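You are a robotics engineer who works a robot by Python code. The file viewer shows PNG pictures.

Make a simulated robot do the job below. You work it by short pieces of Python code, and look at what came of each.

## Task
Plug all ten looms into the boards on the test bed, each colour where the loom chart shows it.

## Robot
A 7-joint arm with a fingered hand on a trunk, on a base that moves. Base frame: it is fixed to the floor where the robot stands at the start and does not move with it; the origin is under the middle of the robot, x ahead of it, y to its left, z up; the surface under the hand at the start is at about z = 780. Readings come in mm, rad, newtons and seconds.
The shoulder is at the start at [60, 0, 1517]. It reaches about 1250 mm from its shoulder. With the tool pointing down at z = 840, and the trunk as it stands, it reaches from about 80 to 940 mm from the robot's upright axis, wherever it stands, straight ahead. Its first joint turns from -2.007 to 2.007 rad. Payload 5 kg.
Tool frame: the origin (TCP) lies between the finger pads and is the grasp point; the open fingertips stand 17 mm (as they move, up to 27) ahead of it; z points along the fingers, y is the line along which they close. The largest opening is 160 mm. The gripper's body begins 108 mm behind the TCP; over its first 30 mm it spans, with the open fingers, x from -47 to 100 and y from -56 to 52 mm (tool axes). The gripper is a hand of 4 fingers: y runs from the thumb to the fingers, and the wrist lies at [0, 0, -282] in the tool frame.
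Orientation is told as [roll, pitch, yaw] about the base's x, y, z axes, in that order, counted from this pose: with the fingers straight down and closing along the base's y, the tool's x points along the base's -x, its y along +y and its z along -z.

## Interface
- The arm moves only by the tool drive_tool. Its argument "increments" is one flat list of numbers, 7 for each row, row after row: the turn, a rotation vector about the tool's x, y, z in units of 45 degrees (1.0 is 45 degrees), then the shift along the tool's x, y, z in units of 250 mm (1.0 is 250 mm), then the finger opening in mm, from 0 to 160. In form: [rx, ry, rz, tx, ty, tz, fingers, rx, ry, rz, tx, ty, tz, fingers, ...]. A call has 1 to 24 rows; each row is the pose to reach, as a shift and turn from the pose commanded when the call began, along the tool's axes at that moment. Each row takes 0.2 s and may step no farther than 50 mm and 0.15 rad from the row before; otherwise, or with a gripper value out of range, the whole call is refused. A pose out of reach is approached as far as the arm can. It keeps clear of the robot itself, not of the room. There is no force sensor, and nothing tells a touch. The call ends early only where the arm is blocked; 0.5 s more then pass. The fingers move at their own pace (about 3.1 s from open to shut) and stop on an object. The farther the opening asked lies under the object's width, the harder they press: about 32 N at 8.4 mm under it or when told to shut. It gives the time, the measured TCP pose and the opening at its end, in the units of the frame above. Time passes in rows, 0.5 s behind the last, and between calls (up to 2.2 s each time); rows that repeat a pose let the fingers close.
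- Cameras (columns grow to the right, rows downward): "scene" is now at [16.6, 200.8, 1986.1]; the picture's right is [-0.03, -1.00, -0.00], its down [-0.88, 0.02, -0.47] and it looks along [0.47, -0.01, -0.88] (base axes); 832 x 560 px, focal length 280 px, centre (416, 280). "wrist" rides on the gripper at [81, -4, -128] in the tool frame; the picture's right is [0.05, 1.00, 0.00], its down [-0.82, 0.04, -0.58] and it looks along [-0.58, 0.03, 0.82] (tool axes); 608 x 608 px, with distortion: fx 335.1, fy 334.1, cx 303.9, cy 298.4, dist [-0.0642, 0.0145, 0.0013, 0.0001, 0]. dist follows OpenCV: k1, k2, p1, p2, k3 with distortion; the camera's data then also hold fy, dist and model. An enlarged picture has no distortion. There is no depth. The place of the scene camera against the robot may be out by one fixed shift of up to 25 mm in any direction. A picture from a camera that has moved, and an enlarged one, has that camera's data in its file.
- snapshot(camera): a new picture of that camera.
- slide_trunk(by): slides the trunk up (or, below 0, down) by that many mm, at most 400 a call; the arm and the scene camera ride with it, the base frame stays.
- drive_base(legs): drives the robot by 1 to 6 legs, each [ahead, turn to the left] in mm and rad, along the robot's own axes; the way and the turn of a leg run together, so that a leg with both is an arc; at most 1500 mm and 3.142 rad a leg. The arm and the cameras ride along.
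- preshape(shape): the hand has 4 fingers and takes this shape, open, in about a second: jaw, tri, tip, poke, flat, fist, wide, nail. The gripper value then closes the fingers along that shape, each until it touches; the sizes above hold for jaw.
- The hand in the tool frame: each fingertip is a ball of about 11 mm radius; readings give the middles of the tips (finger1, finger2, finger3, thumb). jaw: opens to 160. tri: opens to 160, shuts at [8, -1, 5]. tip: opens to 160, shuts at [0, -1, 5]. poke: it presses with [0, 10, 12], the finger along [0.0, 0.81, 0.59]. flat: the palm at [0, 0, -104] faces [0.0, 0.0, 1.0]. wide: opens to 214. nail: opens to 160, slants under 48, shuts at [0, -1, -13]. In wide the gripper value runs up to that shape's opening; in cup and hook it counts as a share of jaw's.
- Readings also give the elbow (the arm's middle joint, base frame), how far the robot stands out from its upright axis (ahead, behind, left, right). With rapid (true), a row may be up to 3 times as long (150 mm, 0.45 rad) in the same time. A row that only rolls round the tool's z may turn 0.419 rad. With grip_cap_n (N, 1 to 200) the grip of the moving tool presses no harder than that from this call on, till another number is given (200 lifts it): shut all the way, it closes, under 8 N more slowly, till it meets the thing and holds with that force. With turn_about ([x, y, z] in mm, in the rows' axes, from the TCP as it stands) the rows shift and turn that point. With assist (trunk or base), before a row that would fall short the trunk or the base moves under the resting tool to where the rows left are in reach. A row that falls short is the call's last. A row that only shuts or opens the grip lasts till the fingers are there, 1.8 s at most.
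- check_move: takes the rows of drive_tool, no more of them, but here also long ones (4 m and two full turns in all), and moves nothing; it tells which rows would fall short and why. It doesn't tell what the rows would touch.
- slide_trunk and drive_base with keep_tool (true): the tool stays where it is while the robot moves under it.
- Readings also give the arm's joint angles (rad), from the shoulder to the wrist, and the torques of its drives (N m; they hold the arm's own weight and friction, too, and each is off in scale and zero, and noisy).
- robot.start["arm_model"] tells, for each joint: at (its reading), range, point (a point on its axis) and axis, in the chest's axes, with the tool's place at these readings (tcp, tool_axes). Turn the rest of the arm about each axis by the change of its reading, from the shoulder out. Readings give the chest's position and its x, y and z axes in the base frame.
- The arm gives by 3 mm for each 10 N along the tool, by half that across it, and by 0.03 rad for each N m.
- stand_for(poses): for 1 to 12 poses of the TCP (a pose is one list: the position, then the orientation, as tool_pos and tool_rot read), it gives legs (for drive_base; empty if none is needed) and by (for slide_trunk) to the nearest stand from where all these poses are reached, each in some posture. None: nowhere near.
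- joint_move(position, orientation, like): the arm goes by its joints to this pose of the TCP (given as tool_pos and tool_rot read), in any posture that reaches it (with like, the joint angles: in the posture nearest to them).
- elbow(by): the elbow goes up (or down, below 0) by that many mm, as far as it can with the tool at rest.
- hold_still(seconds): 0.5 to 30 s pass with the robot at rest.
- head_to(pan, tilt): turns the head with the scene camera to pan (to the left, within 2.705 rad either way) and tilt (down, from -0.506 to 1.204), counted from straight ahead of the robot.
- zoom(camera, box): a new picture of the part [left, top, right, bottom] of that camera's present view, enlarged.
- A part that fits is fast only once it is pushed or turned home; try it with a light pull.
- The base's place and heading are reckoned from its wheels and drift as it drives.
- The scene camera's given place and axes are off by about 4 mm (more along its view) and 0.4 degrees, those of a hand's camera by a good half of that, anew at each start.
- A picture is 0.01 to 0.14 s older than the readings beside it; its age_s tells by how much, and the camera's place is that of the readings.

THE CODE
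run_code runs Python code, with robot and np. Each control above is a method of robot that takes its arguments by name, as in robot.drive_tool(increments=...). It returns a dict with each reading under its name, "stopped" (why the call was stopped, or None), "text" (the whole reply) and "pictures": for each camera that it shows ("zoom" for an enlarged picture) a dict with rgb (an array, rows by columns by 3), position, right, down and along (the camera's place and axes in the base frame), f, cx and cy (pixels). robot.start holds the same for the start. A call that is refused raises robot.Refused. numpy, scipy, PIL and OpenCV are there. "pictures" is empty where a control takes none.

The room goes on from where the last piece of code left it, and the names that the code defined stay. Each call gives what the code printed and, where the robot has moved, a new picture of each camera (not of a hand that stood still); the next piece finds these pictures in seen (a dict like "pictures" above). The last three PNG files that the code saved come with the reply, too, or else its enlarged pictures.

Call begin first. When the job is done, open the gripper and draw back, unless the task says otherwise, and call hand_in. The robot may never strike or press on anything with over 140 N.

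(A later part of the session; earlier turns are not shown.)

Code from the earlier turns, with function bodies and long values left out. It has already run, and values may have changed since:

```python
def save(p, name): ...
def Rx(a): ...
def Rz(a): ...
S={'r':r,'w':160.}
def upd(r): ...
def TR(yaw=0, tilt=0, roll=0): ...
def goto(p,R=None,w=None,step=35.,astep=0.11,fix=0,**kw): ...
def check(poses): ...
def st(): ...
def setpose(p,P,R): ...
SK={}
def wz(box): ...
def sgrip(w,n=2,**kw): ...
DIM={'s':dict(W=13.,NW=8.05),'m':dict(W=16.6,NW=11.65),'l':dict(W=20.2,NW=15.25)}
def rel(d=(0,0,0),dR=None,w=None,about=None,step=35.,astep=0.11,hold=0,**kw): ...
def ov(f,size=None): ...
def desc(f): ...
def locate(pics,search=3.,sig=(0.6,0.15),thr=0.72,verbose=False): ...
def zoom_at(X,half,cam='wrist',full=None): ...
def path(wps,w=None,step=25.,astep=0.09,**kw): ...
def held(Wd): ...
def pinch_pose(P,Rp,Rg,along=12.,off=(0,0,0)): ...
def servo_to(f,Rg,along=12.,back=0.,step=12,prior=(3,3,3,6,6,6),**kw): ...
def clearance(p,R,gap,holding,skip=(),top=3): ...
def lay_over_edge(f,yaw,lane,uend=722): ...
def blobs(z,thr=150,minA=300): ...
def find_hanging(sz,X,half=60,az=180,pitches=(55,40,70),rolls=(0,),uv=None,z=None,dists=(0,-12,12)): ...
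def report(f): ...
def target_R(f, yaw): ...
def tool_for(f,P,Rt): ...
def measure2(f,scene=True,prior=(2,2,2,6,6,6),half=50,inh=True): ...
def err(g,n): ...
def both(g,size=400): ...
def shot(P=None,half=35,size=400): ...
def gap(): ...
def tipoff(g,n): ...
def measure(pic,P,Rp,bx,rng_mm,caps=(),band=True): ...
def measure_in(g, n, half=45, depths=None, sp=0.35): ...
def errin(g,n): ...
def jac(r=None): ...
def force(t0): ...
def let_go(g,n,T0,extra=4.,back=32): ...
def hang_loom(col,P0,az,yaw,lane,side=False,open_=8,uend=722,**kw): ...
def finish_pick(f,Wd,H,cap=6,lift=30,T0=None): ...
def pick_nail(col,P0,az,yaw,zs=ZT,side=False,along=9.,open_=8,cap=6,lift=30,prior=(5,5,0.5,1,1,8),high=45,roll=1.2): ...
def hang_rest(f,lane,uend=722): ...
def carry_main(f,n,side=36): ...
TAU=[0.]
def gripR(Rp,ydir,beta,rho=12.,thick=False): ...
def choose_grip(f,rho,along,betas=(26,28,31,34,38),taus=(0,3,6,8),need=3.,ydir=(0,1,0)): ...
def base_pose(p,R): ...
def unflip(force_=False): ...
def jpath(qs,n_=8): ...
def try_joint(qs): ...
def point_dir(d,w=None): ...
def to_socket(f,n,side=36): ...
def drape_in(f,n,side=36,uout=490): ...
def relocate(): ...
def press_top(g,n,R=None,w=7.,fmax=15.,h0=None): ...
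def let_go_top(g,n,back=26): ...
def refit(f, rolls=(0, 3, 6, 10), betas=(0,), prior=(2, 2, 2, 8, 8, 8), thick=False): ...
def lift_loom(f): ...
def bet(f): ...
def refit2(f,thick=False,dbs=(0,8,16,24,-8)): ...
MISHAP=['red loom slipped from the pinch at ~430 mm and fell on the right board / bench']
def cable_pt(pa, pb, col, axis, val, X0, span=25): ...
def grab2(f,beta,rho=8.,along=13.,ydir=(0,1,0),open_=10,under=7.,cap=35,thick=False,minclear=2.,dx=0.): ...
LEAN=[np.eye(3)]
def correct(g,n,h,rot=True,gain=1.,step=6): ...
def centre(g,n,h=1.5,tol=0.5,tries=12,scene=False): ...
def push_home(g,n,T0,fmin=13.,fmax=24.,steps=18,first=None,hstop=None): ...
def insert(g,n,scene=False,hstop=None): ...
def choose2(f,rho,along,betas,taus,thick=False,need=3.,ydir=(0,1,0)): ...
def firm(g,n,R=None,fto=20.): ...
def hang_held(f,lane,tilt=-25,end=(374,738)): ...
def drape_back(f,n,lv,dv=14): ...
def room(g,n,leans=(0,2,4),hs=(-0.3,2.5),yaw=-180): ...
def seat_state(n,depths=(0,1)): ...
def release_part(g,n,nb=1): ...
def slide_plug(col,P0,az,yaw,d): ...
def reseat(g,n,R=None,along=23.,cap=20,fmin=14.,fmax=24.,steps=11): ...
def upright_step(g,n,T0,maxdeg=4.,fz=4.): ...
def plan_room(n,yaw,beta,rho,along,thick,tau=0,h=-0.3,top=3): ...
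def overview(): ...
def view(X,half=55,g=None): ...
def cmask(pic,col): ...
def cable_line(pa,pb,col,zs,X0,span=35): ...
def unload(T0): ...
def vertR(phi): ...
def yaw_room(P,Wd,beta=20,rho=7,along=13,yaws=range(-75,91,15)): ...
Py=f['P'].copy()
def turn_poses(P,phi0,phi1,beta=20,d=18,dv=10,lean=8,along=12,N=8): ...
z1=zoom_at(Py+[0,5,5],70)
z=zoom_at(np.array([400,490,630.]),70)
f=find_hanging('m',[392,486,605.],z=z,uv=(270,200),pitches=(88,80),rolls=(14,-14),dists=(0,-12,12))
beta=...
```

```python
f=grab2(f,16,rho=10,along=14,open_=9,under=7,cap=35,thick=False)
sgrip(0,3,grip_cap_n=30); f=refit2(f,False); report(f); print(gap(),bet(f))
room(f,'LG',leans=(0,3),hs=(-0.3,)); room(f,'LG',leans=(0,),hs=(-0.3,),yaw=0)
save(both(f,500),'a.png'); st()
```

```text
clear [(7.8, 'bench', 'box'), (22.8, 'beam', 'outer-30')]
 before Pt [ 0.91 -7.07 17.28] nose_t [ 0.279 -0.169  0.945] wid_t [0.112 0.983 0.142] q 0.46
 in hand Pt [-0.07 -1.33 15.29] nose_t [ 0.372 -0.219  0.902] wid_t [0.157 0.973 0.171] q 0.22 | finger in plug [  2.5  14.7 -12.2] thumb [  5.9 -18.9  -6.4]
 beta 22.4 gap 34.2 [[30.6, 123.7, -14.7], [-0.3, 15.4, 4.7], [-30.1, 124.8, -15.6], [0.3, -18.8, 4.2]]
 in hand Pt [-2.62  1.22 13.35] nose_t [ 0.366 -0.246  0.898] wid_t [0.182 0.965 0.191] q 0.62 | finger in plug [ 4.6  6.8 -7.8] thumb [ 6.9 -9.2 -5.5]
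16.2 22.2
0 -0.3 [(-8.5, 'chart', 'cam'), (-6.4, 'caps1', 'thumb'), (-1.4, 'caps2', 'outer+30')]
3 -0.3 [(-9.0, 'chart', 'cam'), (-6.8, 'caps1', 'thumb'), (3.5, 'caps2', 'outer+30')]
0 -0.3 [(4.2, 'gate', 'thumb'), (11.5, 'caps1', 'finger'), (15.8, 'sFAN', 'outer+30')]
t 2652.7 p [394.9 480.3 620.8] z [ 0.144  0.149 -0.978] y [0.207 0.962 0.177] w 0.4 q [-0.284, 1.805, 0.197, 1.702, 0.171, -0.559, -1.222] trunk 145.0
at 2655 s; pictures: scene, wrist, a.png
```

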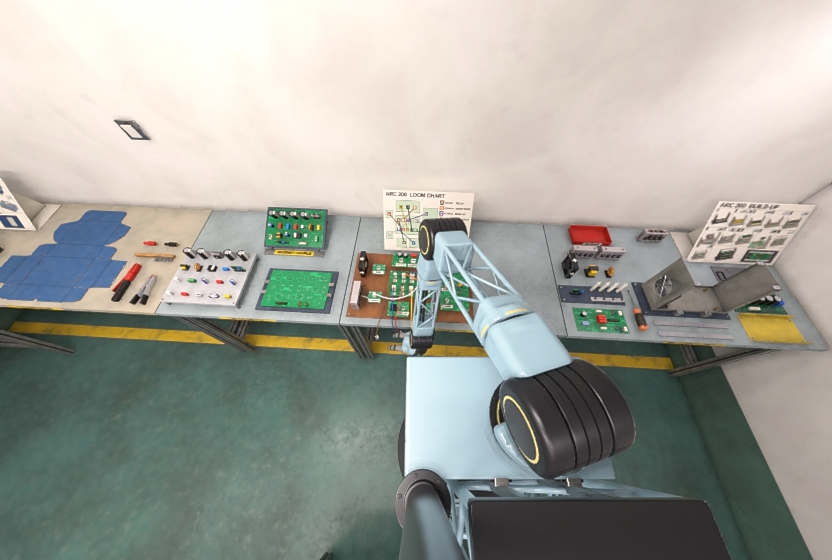

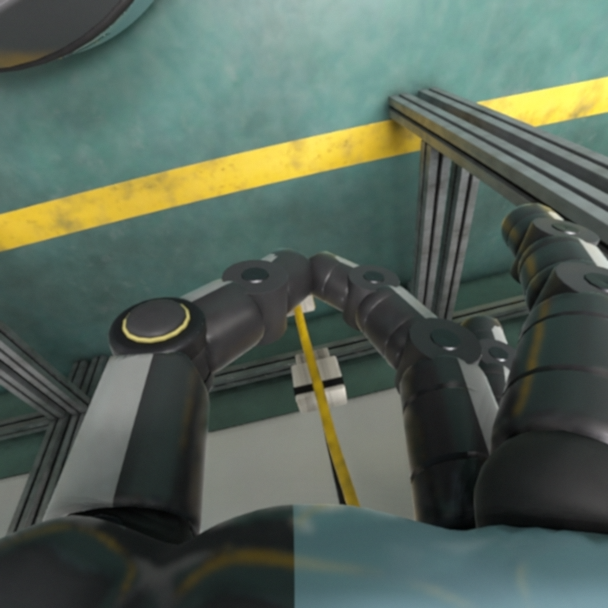

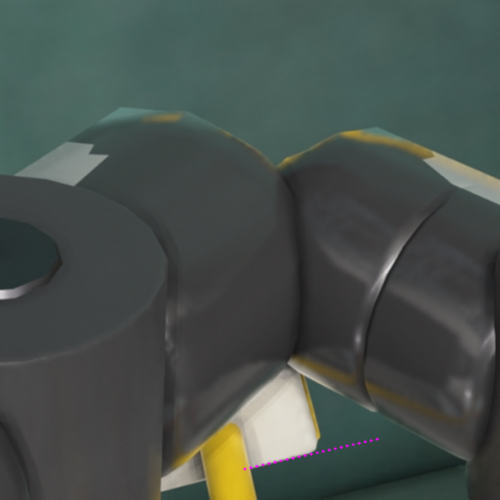

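```python
MISHAP.append('yellow: one missed pinch at the edge, plug only pushed aside') if isinstance(MISHAP,list) else None
rel([-30,0,12],step=10); sgrip(32,4); rel([-10,0,45],step=12); upd(robot.hold_still(seconds=1.5))
z=zoom_at(np.array([395,484,625.]),75); save(z,'b.png'); print([(b[0].round(0),b[1]) for b in blobs(z)]); st()
```

```text
[(array([278., 259.]), array([  223,   186,   115,   143, 13381], dtype=int32)), (array([327., 501.]), array([  258,   414,   156,   194, 16202], dtype=int32))]
t 2663.4 p [354.8 480.3 677.8] z [ 0.144  0.149 -0.978] y [0.207 0.962 0.177] w 32.2 q [-0.302, 1.724, 0.22, 1.887, 0.194, -0.668, -1.204] trunk 145.0
at 2663 s; pictures: scene, wrist, b.png
```

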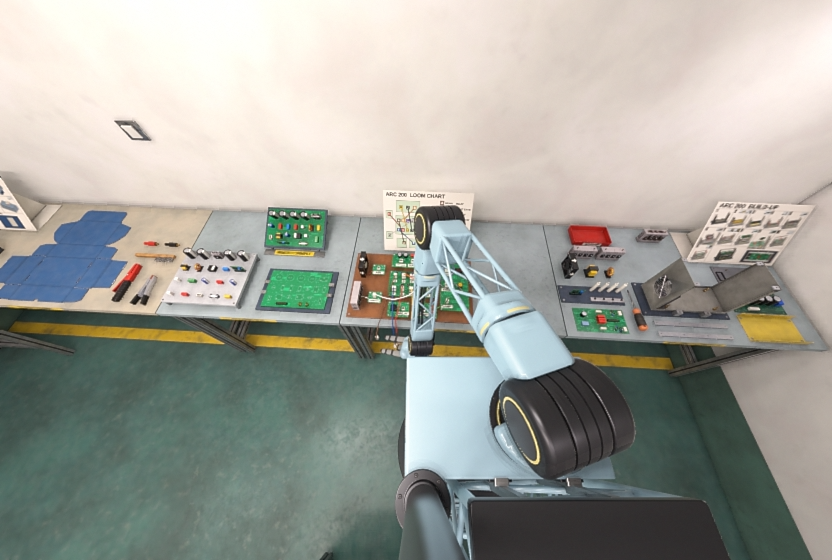

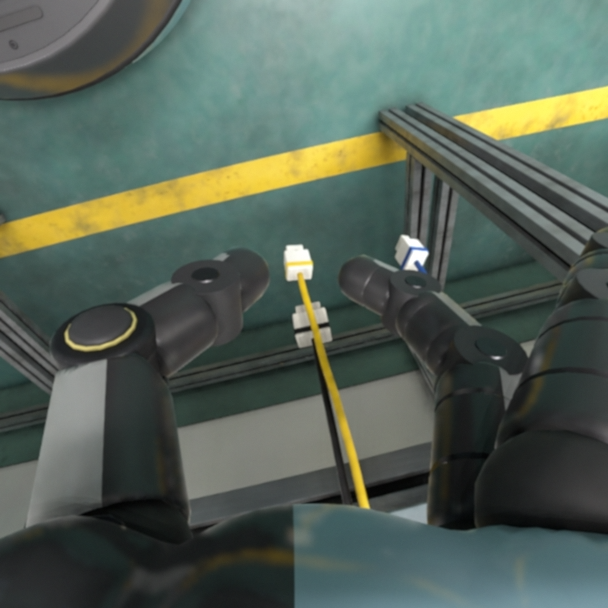

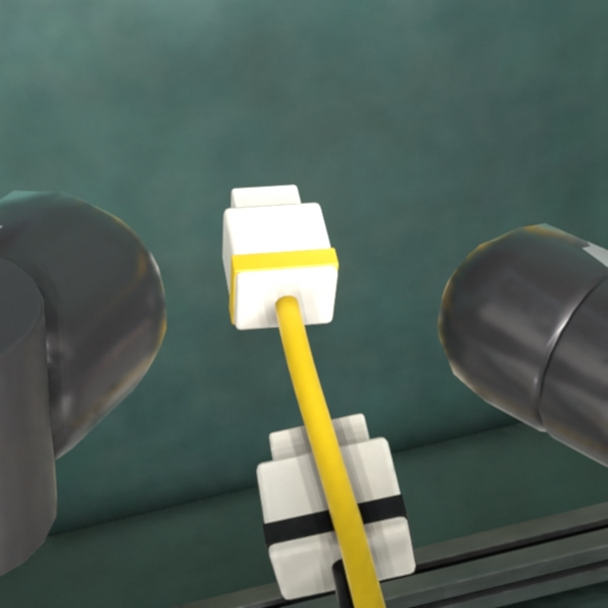

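```python
def grab2(f,beta,rho=8.,along=13.,ydir=(0,1,0),open_=10,under=7.,cap=35,thick=False,minclear=2.,dx=0.):
    sz=f['sz']; Wd=12. if thick else DIM[sz]['W']; S['w']=Wd+open_
    Rg=gripR(f['R'],ydir,beta,rho,thick); c=clearance(pinch_pose(f['P'],f['R'],Rg,along),Rg,Wd+open_+22,False); print(' clear',c[:2])
    if c[0][0]<minclear: raise RuntimeError('no room')
    for back,stp in ((45,20),(22,12),(0,10)):
        Rg=gripR(f['R'],ydir,beta,rho,thick); f=servo_to(f,Rg,along,back,stp,prior=(4,4,4,6,6,6)); print('  back',back,f['P'].round(1),round(f['q'],2))
        if f['q']<0.7: save(ov(f,400),'a.png'); raise RuntimeError('lost the plug, back %d'%back)
    for k in range(2):
        Rg=gripR(f['R'],ydir,beta,rho,thick); e=pinch_pose(f['P'],f['R'],Rg,along)-f['tp']
        if np.linalg.norm(e)<(0.9,1.6)[k]: break
        if np.linalg.norm(e)>6: save(ov(f,400),'a.png'); raise RuntimeError('plug moved %s'%e.round(1))
        f=servo_to(f,Rg,along,0,8)
        if f['q']<0.7: save(ov(f,400),'a.png'); raise RuntimeError('lost the plug at the end')
    print(' before',desc(f))
    sgrip(Wd-under if under<Wd else 0,5,grip_cap_n=cap); f['Wd']=Wd; f['Pt'][1]=0.5*f['Pt'][1]; f=refit2(f,thick,dbs=(0,5)); report(f); print(' beta',bet(f),'gap',gap(),S['r']['fingertips']); return f
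f=find_hanging('m',[388,484,606.],z=z,uv=(278,259),pitches=(80,88),rolls=(10,0),dists=(0,-12,12))
TAU[0]=0; Rg=gripR(f['R'],(0,1,0),29,7,False); p=pinch_pose(f['P'],f['R'],Rg,13); print(Rg[:,2].round(2),check([(p-Rg[:,2]*45,Rg),(p,Rg)])[:200])
f=grab2(f,29,rho=7,along=13,open_=9,under=7,cap=35,thick=False)
save(both(f,500),'a.png'); st()
```

```text
hanging [391.5 481.7 604.5] nose [-0.15  0.03 -0.99] pitch 81.3 az 166.7 | wid [0.2  0.98 0.01] 0.93
[ 0.36  0.04 -0.93] every row is in reach
fingertips at the last pose, as now bent (base frame): [[485.0, 533.0, 638.0], [481.0, 431.0, 619.0], [536.0, 511.0, 661.0], [460.0, 381.0, 614.0]]
 clear [(32.8, 'beam', 'outer-30'), (34.8, 'bench', 'box')]
  back 45 [392.4 482.  604.2] 0.82
  back 22 [392.6 482.3 603.8] 0.83
  back 0 [392.8 481.8 602.8] 0.95
 before Pt [ 5.93 -3.81 16.11] nose_t [ 0.485 -0.118  0.867] wid_t [0.056 0.993 0.103] q 0.95
 in hand Pt [ 5.64 -1.97 16.16] nose_t [ 0.484 -0.082  0.871] wid_t [0.023 0.996 0.081] q 1.00 | finger in plug [  0.4  15.7 -13.1] thumb [  0.7 -17.6 -12.1]
 beta 29.0 gap 33.3 [[29.5, 97.2, 3.8], [-0.9, 14.8, 5.1], [-29.8, 98.6, 3.3], [0.0, -18.5, 3.5]]
t 2672.2 p [392.8 483.8 620.1] z [ 0.372  0.031 -0.928] y [0.215 0.969 0.118] w 14.5 q [-0.478, 1.848, 0.188, 1.702, 0.431, -0.833, -1.241] trunk 145.0
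at 2673 s; pictures: scene, wrist, a.png
```

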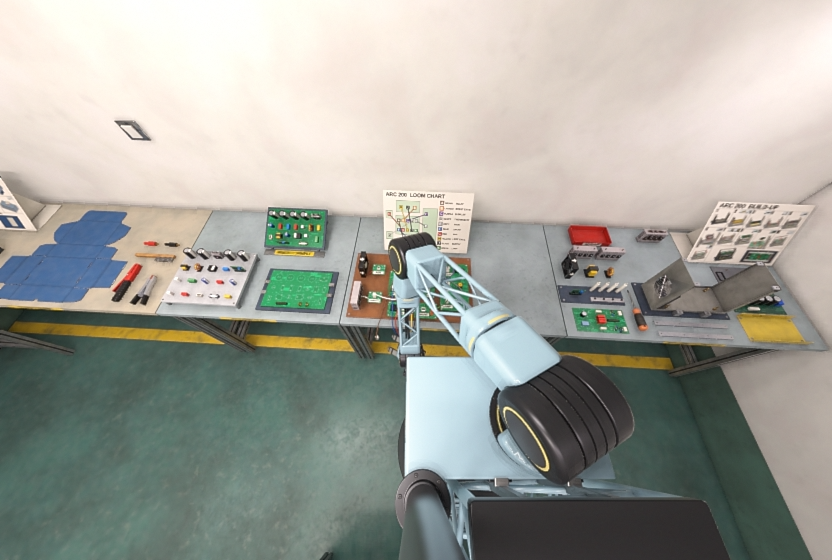

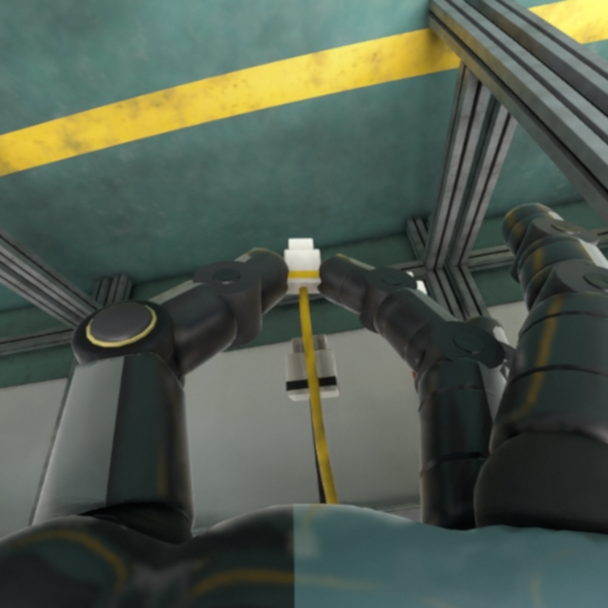

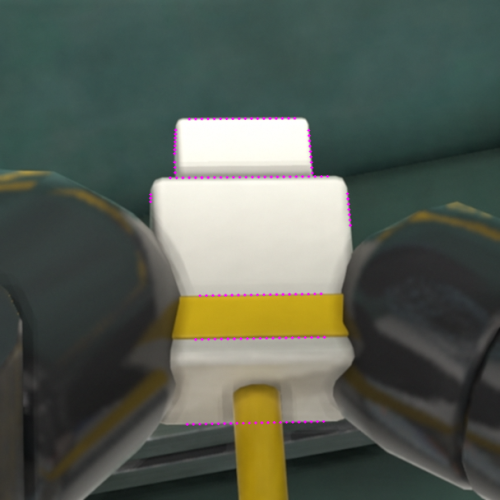

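```python
sgrip(0,3,grip_cap_n=30); f=refit2(f,False); report(f); print(gap(),bet(f))
room(f,'LG',leans=(0,),hs=(-0.3,),yaw=0)
path([([380,486,622],TR(-10,-12,6)),([358,490,630],TR(-6,-4,6)),([356,494,700],TR(0,0,5)),([365,498,800],TR(0,5,5)),([430,510,900],TR(0,10,5)),([520,540,990],TR(-15,12,4))],step=14); held(15)
f=refit2(f,False); report(f); print(gap(),bet(f))
view([580,520,880],55,f); st()
```

```text
in hand Pt [ 5.59 -1.68 15.95] nose_t [ 0.484 -0.085  0.871] wid_t [0.02  0.996 0.086] q 1.00 | finger in plug [  0.4  15.4 -13. ] thumb [  0.5 -17.  -11.8]
32.4 29.1
0 -0.3 [(4.5, 'sFAN', 'outer+30'), (5.8, 'caps1', 'thumb'), (6.2, 'fanb', 'outer+30')]
 in hand Pt [ 5.62 -1.5  15.99] nose_t [ 0.49  -0.066  0.869] wid_t [0.04  0.998 0.054] q 0.97 | finger in plug [ -0.   15.5 -12.7] thumb [  1.2 -16.9 -12.2]
32.4 29.4
t 2682.3 p [522.8 538.4 986.5] z [-0.185  0.123 -0.975] y [0.261 0.963 0.072] w 14.0 q [-0.367, 1.042, 0.079, 1.894, 0.387, 0.344, -1.218] trunk 145.0
at 2682 s; pictures: scene, wrist, a.png
```

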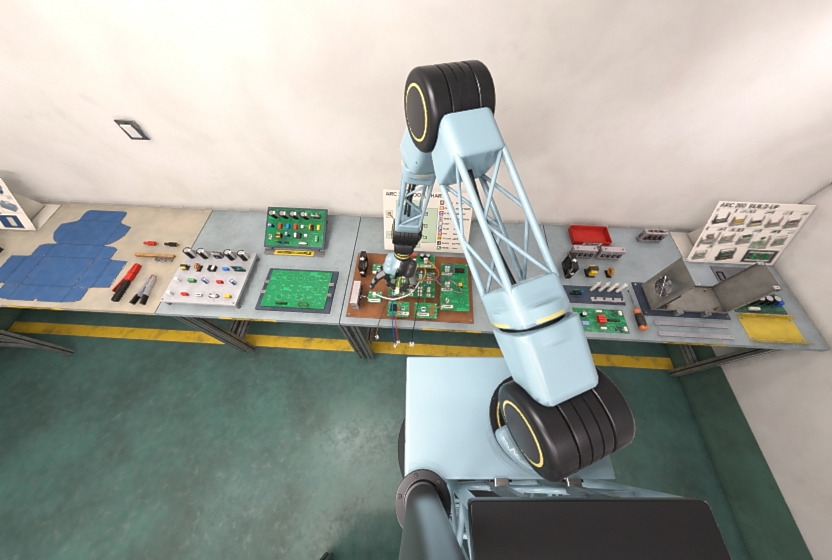

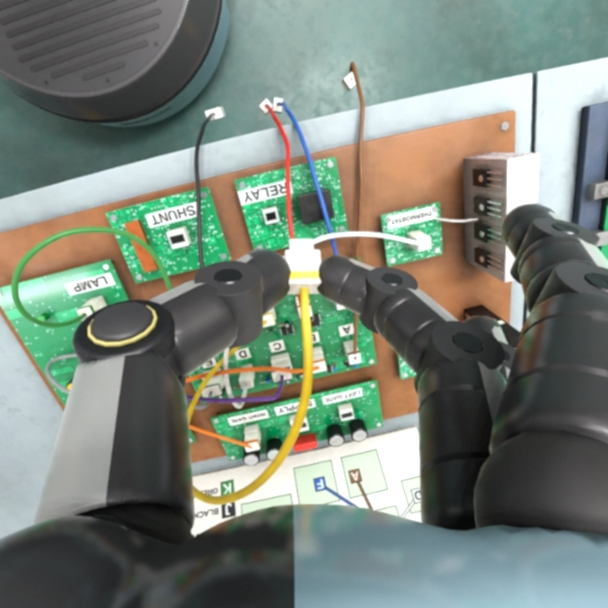

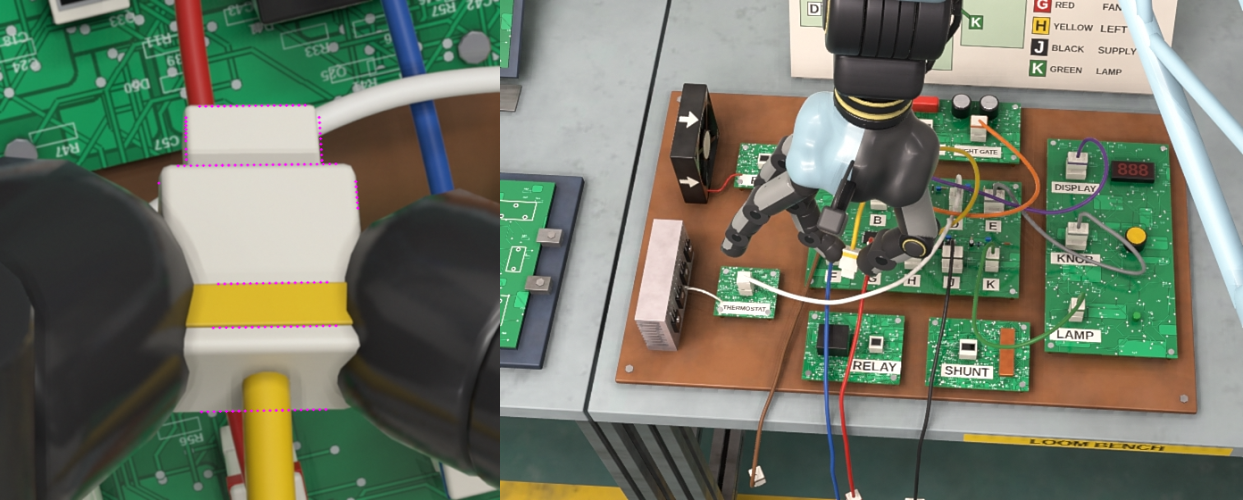

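```python
path([([600,570,1015],TR(-40,10,4)),([690,585,1005],TR(-50,0,4))],step=12,astep=0.07); held(15)
f=refit2(f,False); report(f); print(gap(),bet(f))
view([660,540,880],55,f); st()
```

```text
in hand Pt [ 5.39 -1.64 16.4 ] nose_t [ 0.491 -0.081  0.867] wid_t [0.014 0.996 0.085] q 0.99 | finger in plug [  1.   15.4 -13.2] thumb [  1.  -17.  -12.2]
32.4 29.5
t 2685.9 p [ 691.8  585.3 1007. ] z [ 0.054  0.038 -0.998] y [0.762 0.644 0.066] w 14.0 q [-0.625, 1.114, -0.244, 1.576, 0.529, 0.452, -0.599] trunk 145.0
at 2686 s; pictures: scene, wrist, a.png
```

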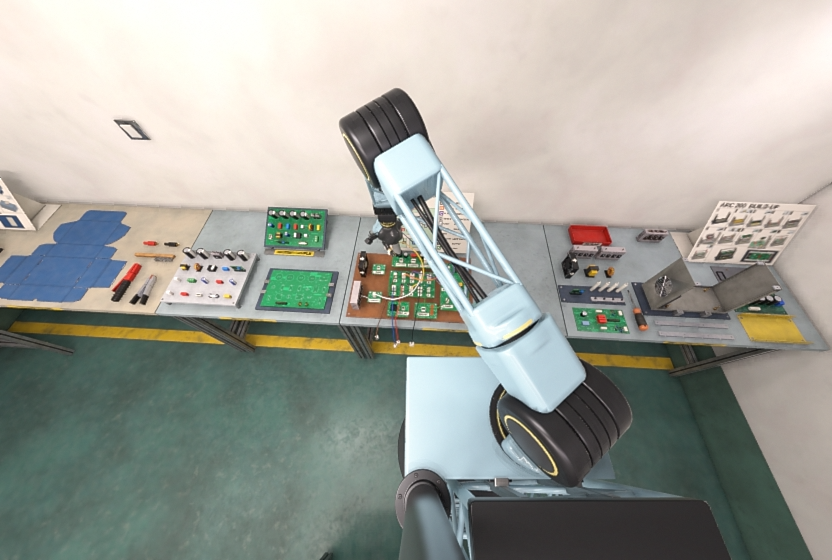

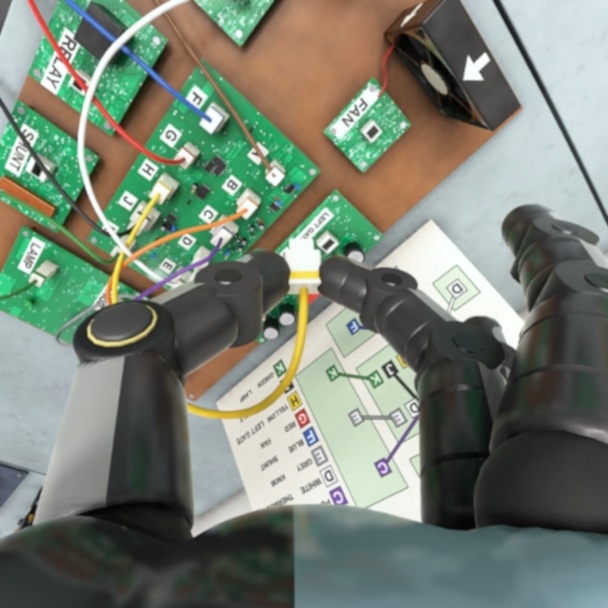

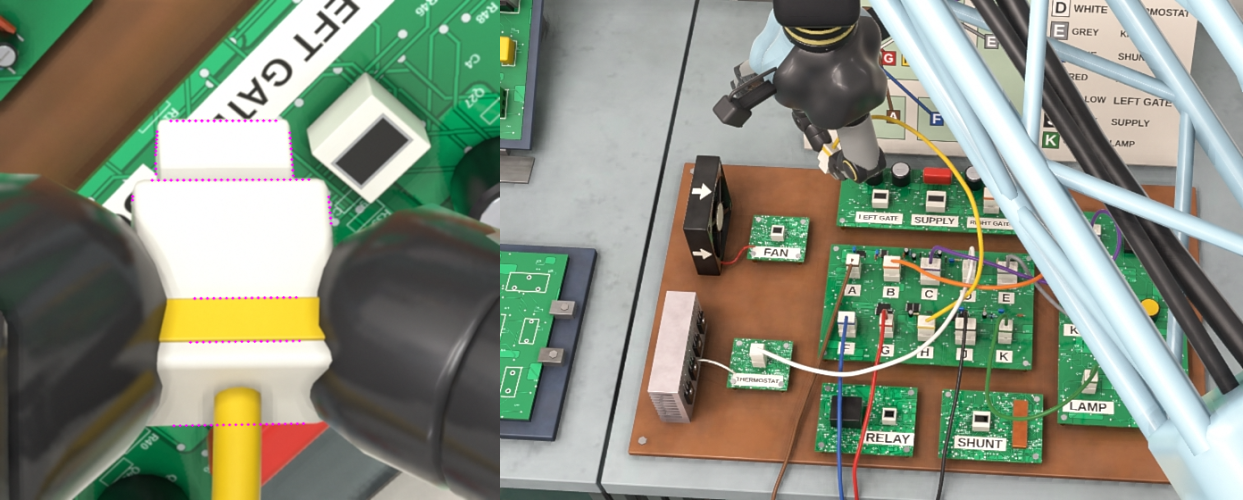

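```python
n='LG'; X=SK[n]; Rt,Rp=target_R(f,0); LEAN[0]=np.eye(3)
print(check([([750,565,940],Rz(-22)@Rt),(tool_for(f,X+[0,0,40],Rt),Rt),(tool_for(f,X+[0,0,-8],Rt),Rt)])[:100])
path([([750,565,940],Rz(-22)@Rt)],step=12,astep=0.07); held(15)
goto(tool_for(f,X+[-2,0,70],Rt),Rt,step=12,astep=0.06); goto(tool_for(f,X+[0,0,42],Rt),Rt,step=10,fix=1); held(15)
g=measure2(f,False); print(err(g,n),bet(g)); report(g); room(g,n,leans=(0,-2),hs=(-0.3,),yaw=0)
view([700,520,860],50,g); st()
```

```text
every row is in reach
fingertips at the last pose, as now bent (base frame): [[838.0, 517.0, 812.0],
tip off [ 0.82  2.38 34.91] lean(u,v) 0.5 0.5 yaw 0.9 q 0.99 loc (149, np.float64(0.03)) 29.3
 in hand Pt [ 5.27 -1.56 16.67] nose_t [ 0.488 -0.066  0.87 ] wid_t [0.026 0.998 0.061] q 0.99 | finger in plug [  0.8  15.5 -13.1] thumb [  1.5 -16.9 -12.6]
0 -0.3 [(4.7, 'fanb', 'outer+30'), (4.8, 'sFAN', 'outer+30'), (6.8, 'caps1', 'thumb')]
-2 -0.3 [(6.1, 'sFAN', 'outer+30'), (6.7, 'caps1', 'thumb'), (8.0, 'fanb', 'outer+30')]
t 2693.0 p [769.7 556.4 872.9] z [ 0.495  0.079 -0.866] y [-0.028  0.997  0.075] w 14.0 q [-0.616, 1.382, -0.239, 1.532, 0.087, -0.232, -0.983] trunk 145.0
at 2693 s; pictures: scene, wrist, a.png
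```

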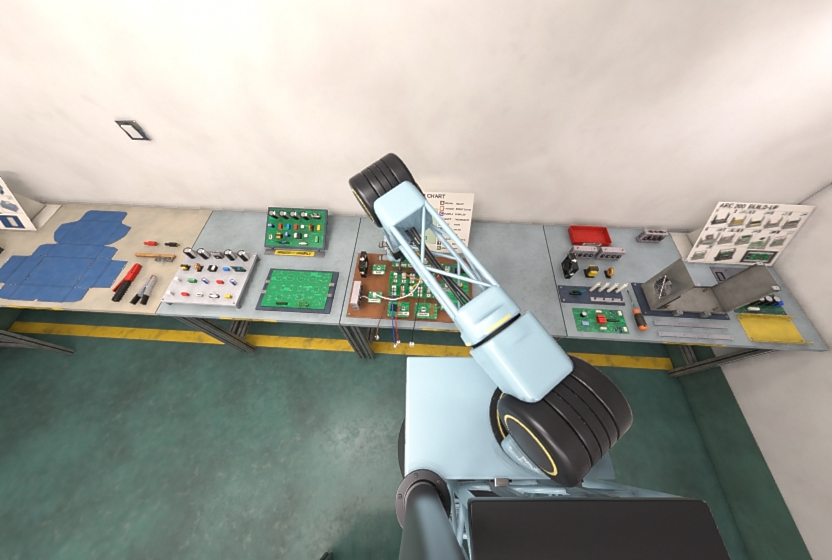

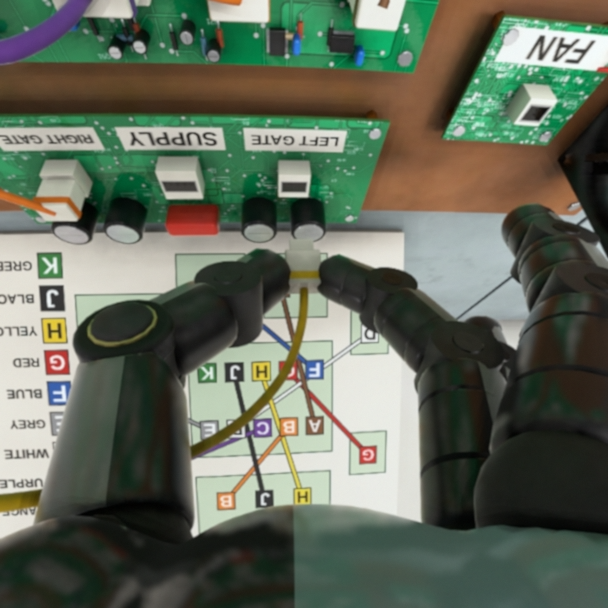

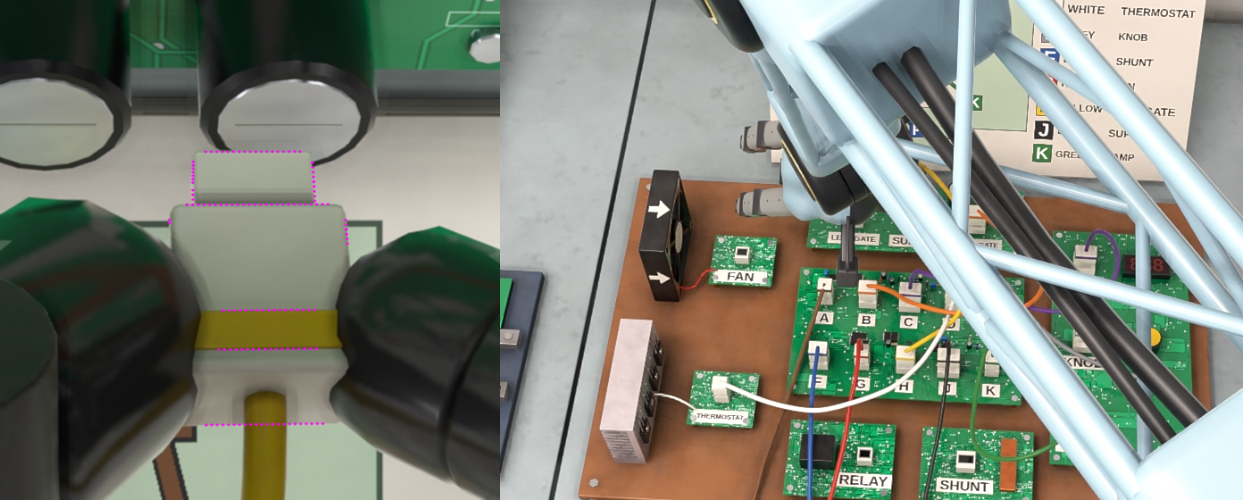

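```python
LEAN[0]=Rx(1.2)
g,ok=insert(g,n); print(ok); save(ov(g,600),'a.png'); LEAN[0]=np.eye(3)
```

```text
tip off [-0.28 -0.19  1.38] lean(u,v) 0.1 1.2 yaw -0.4 q 0.98 loc (141, np.float64(0.04))
   h 8.06 lean 0.5 1.2 q 1.00 Pt [ 5.5 -1.7 16.2] gap 32.4 F [-0.5 -0.7  1.9] (9.0, 'caps1', 'thumb')
   h 6.44 lean 0.3 2.1 q 0.98 Pt [ 5.5 -1.5 16.1] gap 32.4 F [0.5 0.  1.5] (8.1, 'caps1', 'thumb')
   h 6.11 lean 0.2 1.8 q 0.96 Pt [ 5.4 -1.5 16. ] gap 32.4 F [-0.2 -0.1  4.9] (7.9, 'caps1', 'thumb')
   h 4.54 lean 0.2 1.8 q 0.98 Pt [ 5.4 -1.5 15.9] gap 32.4 F [ 0.9 -0.   4.6] (7.2, 'caps1', 'thumb')
   h 3.48 lean 0.0 1.6 q 1.00 Pt [ 5.4 -1.4 15.7] gap 32.4 F [-1.2 -1.2 10.5] (6.6, 'caps1', 'thumb')
   h 0.19 lean 1.8 2.5 q 1.00 Pt [ 5.  -1.2 16. ] gap 32.4 F [-0.3  0.3  8.6] (4.8, 'sFAN', 'outer+30')
   h -0.33 lean 0.7 2.7 q 1.00 Pt [ 5.2 -1.1 15.7] gap 32.4 F [-0.9  0.6 11.2] (4.7, 'sFAN', 'outer+30')
   h -0.50 lean 0.2 2.4 q 1.00 Pt [ 5.3 -1.1 15.4] gap 31.7 F [-1.8  0.8 14.6] (4.8, 'sFAN', 'outer+30')
True
at 2701 s; pictures: scene, wrist, a.png
```

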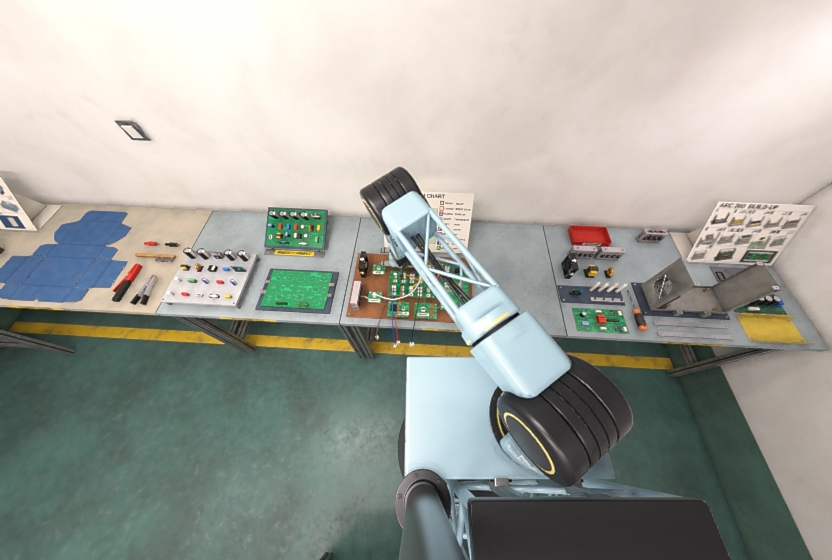

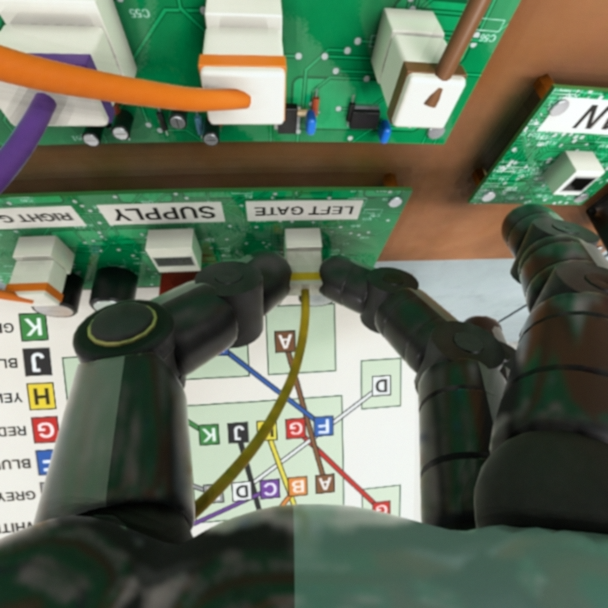

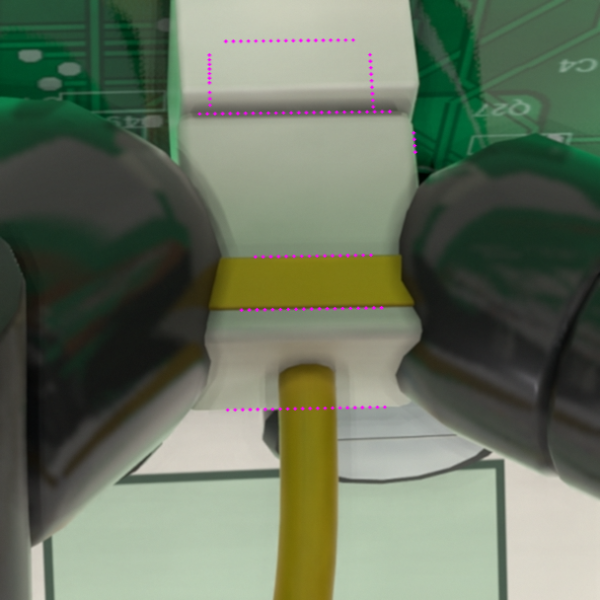

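```python
T0=g['T0']; rel([0,0.7,0],step=3); g=measure_in(g,n,depths=[0]); print(g['h'],np.degrees(g['R'][:2,2]).round(1),force(T0).round(1))
print(clearance(g['tp']+[0,0,2],g['tR'],44,False,skip=('sLG','pLG'),top=3))
g=let_go(g,n,T0)
rel([-10,12,70],step=12); rel([-20,10,80],step=22)
goto([560,400,1120],TR(0,0),step=30); goto([480,120,1020],TR(0,0),step=30)
zo=overview(); st()
```

```text
-0.5366101867620046 [0.2 2.1] [-1.9 -0.7 15.7]
[(5.6, 'caps1', 'thumb'), (11.2, 'gate', 'thumb'), (15.4, 'sSUP', 'thumb')]
   open gap 43.0 off-centre -1.0 h -0.58
   LG final: h -0.42 lean 0.4 -0.3 q 0.89
t 2716.6 p [ 478.1  120.  1022.1] z [-0.001 -0.002 -1.   ] y [-0.     1.    -0.002] w 22.5 q [0.271, 0.906, -0.035, 2.295, -0.438, -0.063, -1.367] trunk 145.0
at 2717 s; pictures: scene, wrist, a.png
```

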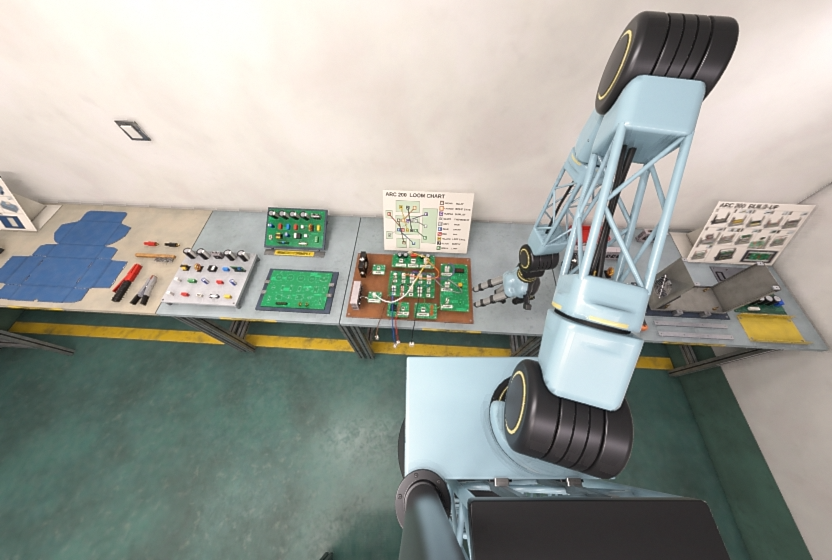

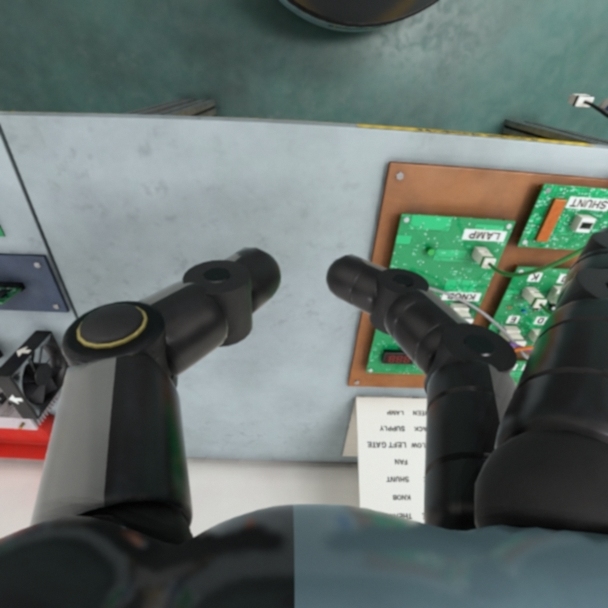

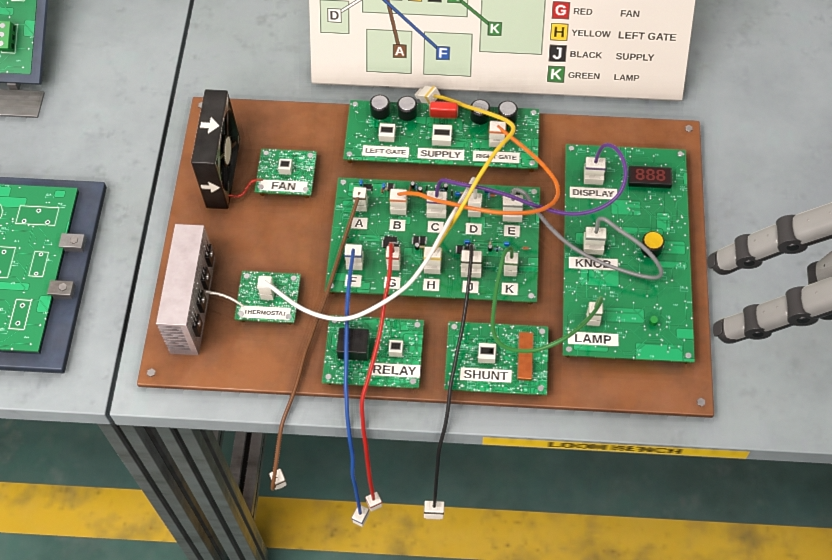

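```python
MISHAP.append('yellow plug came out of LEFT GATE while the hand withdrew') if isinstance(MISHAP,list) else None
z1=zoom_at([790,490,820],18,'scene'); z2=zoom_at([650,490,830],22,'scene')
save(z1,'a.png'); save(z2,'b.png')
```

```text
at 2717 s; pictures: a.png, b.png
```

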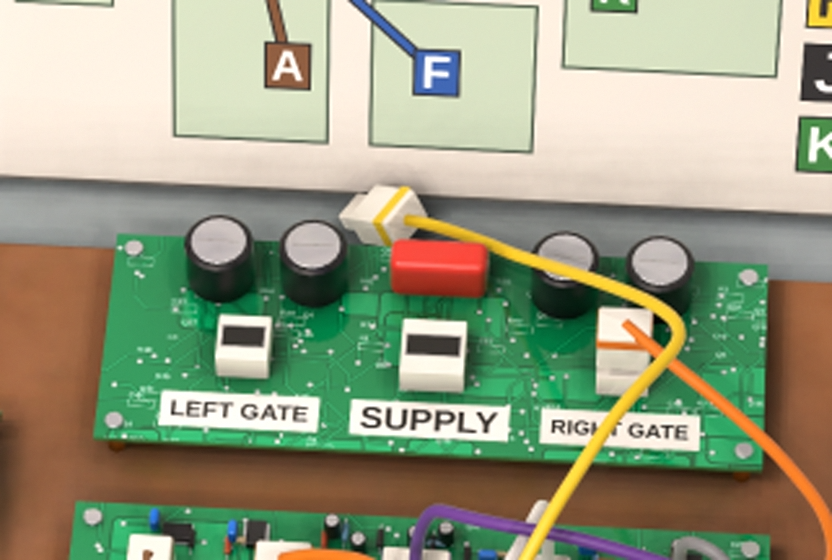

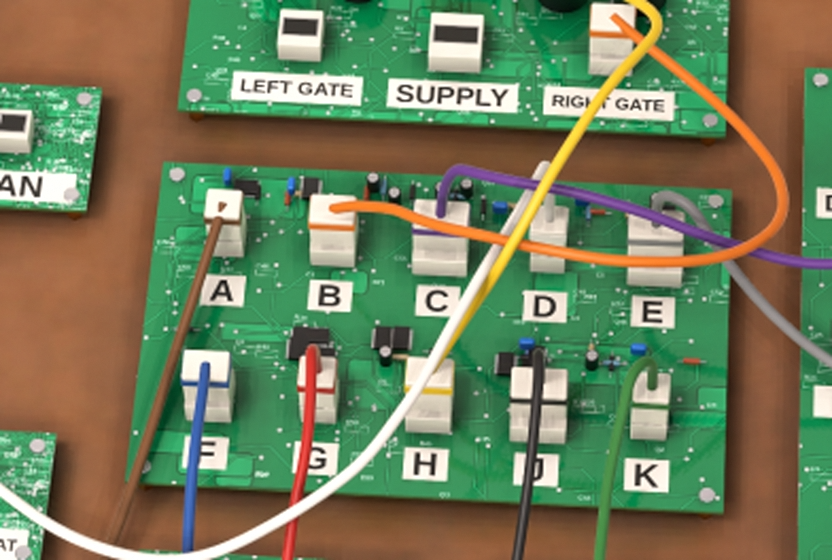

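```python
goto([600,300,1080],TR(0,0),step=30); goto([745,400,1010],TR(0,-5),step=25,w=30)
def wloc(X,half):
    z=zoom_at(np.array(X,float),half); L=locate([wz([104,10,404,310]),wz([244,10,544,310])],search=2.5)
    return setpose(z,L['P'],L['R']) if L is not None and L['n']>=12 else z
pa=wloc([770,450,860],130); sa=zoom_at([770,450,850],25,'scene')
goto([700,520,1010],TR(0,-5),step=25); pb=wloc([770,450,860],130)
save(np.hstack([pa['rgb'],pb['rgb']]),'a.png'); save(sa,'b.png')
for u_ in (680,700,720,740,760,775): print('u',u_,cable_pt(pa,pb,'yellow',0,u_,[u_,445,890],span=60))
for v_ in (430,440,455,470,485,500): print('v',v_,cable_pt(pa,pb,'yellow',1,v_,[815,v_,860],span=45))
```

```text
u 680 (array([680. , 439.8, 909.2]), array([ 0. ,  2.9, 10.8]), 245)
u 700 (array([700. , 430.3, 903.5]), array([0. , 1.4, 5.3]), 300)
u 720 (array([720. , 419.3, 889.3]), array([ 0. ,  7.6, 11.8]), 219)
u 740 (array([740. , 408.5, 857.7]), array([ 0. ,  7.5, 17.1]), 1159)
u 760 (array([760. , 430.3, 853.4]), array([ 0. ,  5.1, 15.2]), 321)
u 775 (array([775. , 446.3, 850.7]), array([0. , 1.7, 2.3]), 185)
v 430 None
v 440 (array([770.5, 440. , 852.1]), array([0.5, 0. , 1.5]), 33)
v 455 (array([785.5, 455. , 839.1]), array([2. , 0. , 3.6]), 181)
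v 470 (array([803.7, 470. , 818.9]), array([1.8, 0. , 2.6]), 113)
v 485 (array([813.9, 485. , 815.9]), array([0.4, 0. , 0.7]), 7)
v 500 None
at 2724 s; pictures: scene, wrist, a.png, b.png
```

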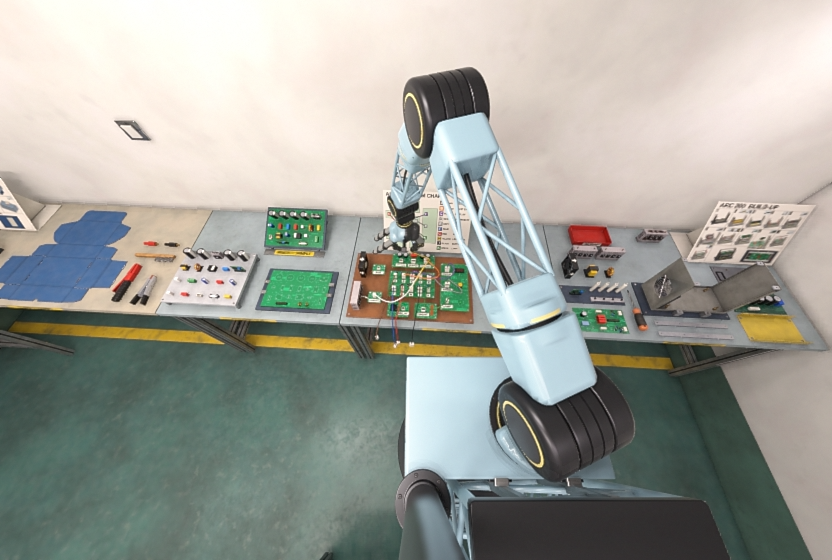

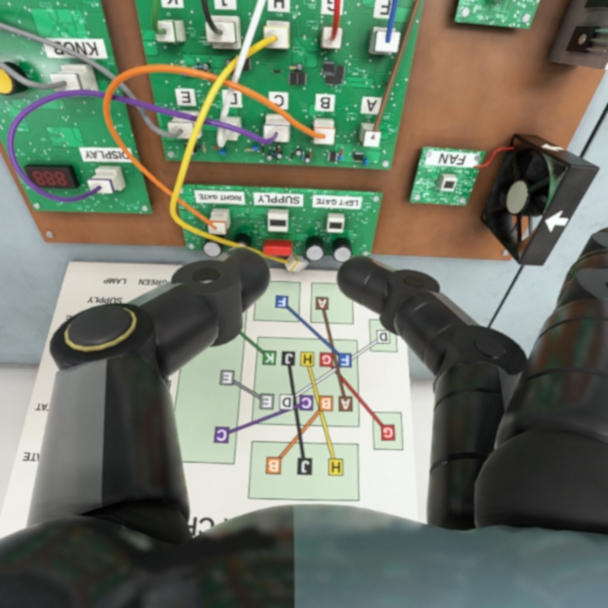

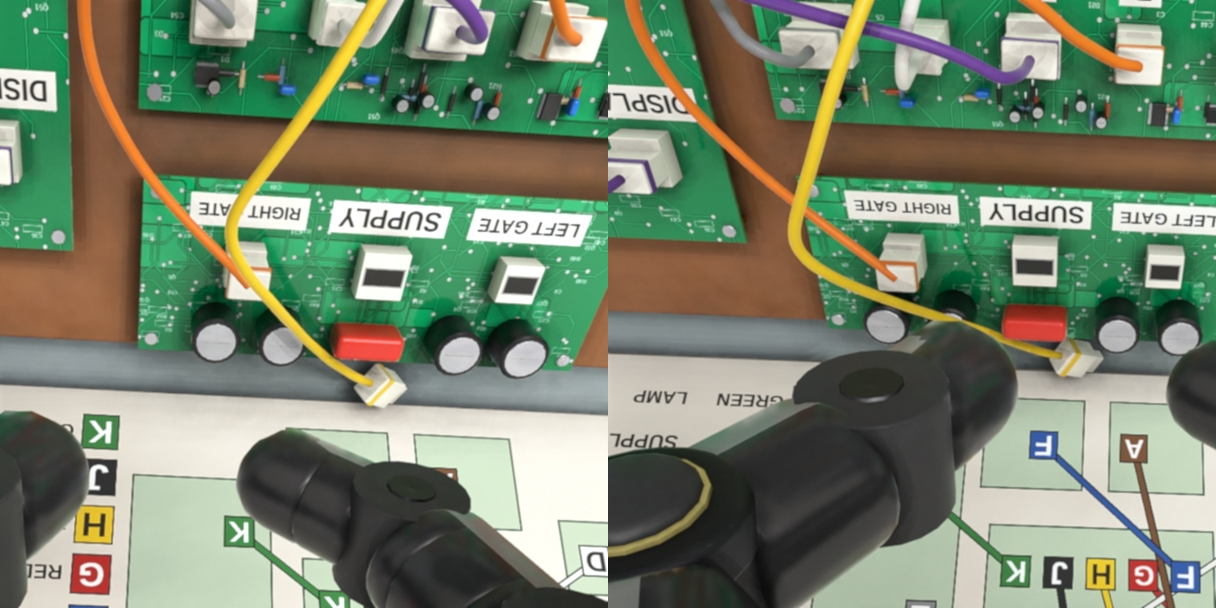

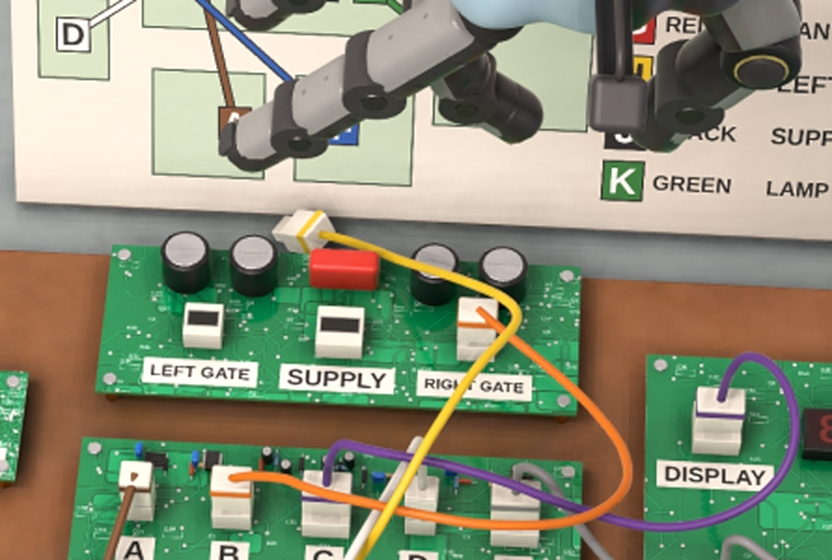

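```python
Rc=TR(45,-5,6); Xc=np.array([768.,438.,854.]); MID=np.array([0,-1.,4.8])
print(clearance(Xc-Rc@MID,Rc,44,False,top=3),clearance(Xc-Rc@MID,Rc,22,True,top=3))
S['w']=30; ph=Xc-Rc@MID+[0,0,62]
goto(ph+[0,0,50]+Rc[:,1]*28,Rc,step=20,astep=0.08); goto(ph+Rc[:,1]*28-Rc[:,0]*12,Rc,step=15); pa=wloc(Xc,70)
goto(ph-Rc[:,1]*28-Rc[:,0]*12,Rc,step=15); pb=wloc(Xc,70)
pts=[cable_pt(pa,pb,'yellow',0,u_,[u_,438+(u_-768),854-0.85*(u_-768)],span=18) for u_ in (756,762,768,774,780)]
for q_ in pts: print(q_)
save(np.hstack([pa['rgb'],pb['rgb']]),'a.png')
```

```text
[(10.3, 'pRG', 'thumb'), (19.0, 'caps2', 'thumb'), (27.7, 'sRG', 'thumb')] [(10.6, 'pRG', 'thumb'), (19.2, 'pC', 'outer+30'), (22.3, 'caps2', 'thumb')]
(array([756. , 431.2, 869.4]), array([0. , 1.3, 4. ]), 250)
(array([762. , 436. , 863.8]), array([0. , 1.3, 3.8]), 241)
(array([768. , 440.8, 857.6]), array([0. , 1.3, 3.7]), 238)
(array([774. , 445.3, 851.3]), array([0. , 1.3, 3.9]), 244)
(array([780. , 450.1, 844.8]), array([0. , 1.2, 3.5]), 232)
at 2730 s; pictures: scene, wrist, a.png
```

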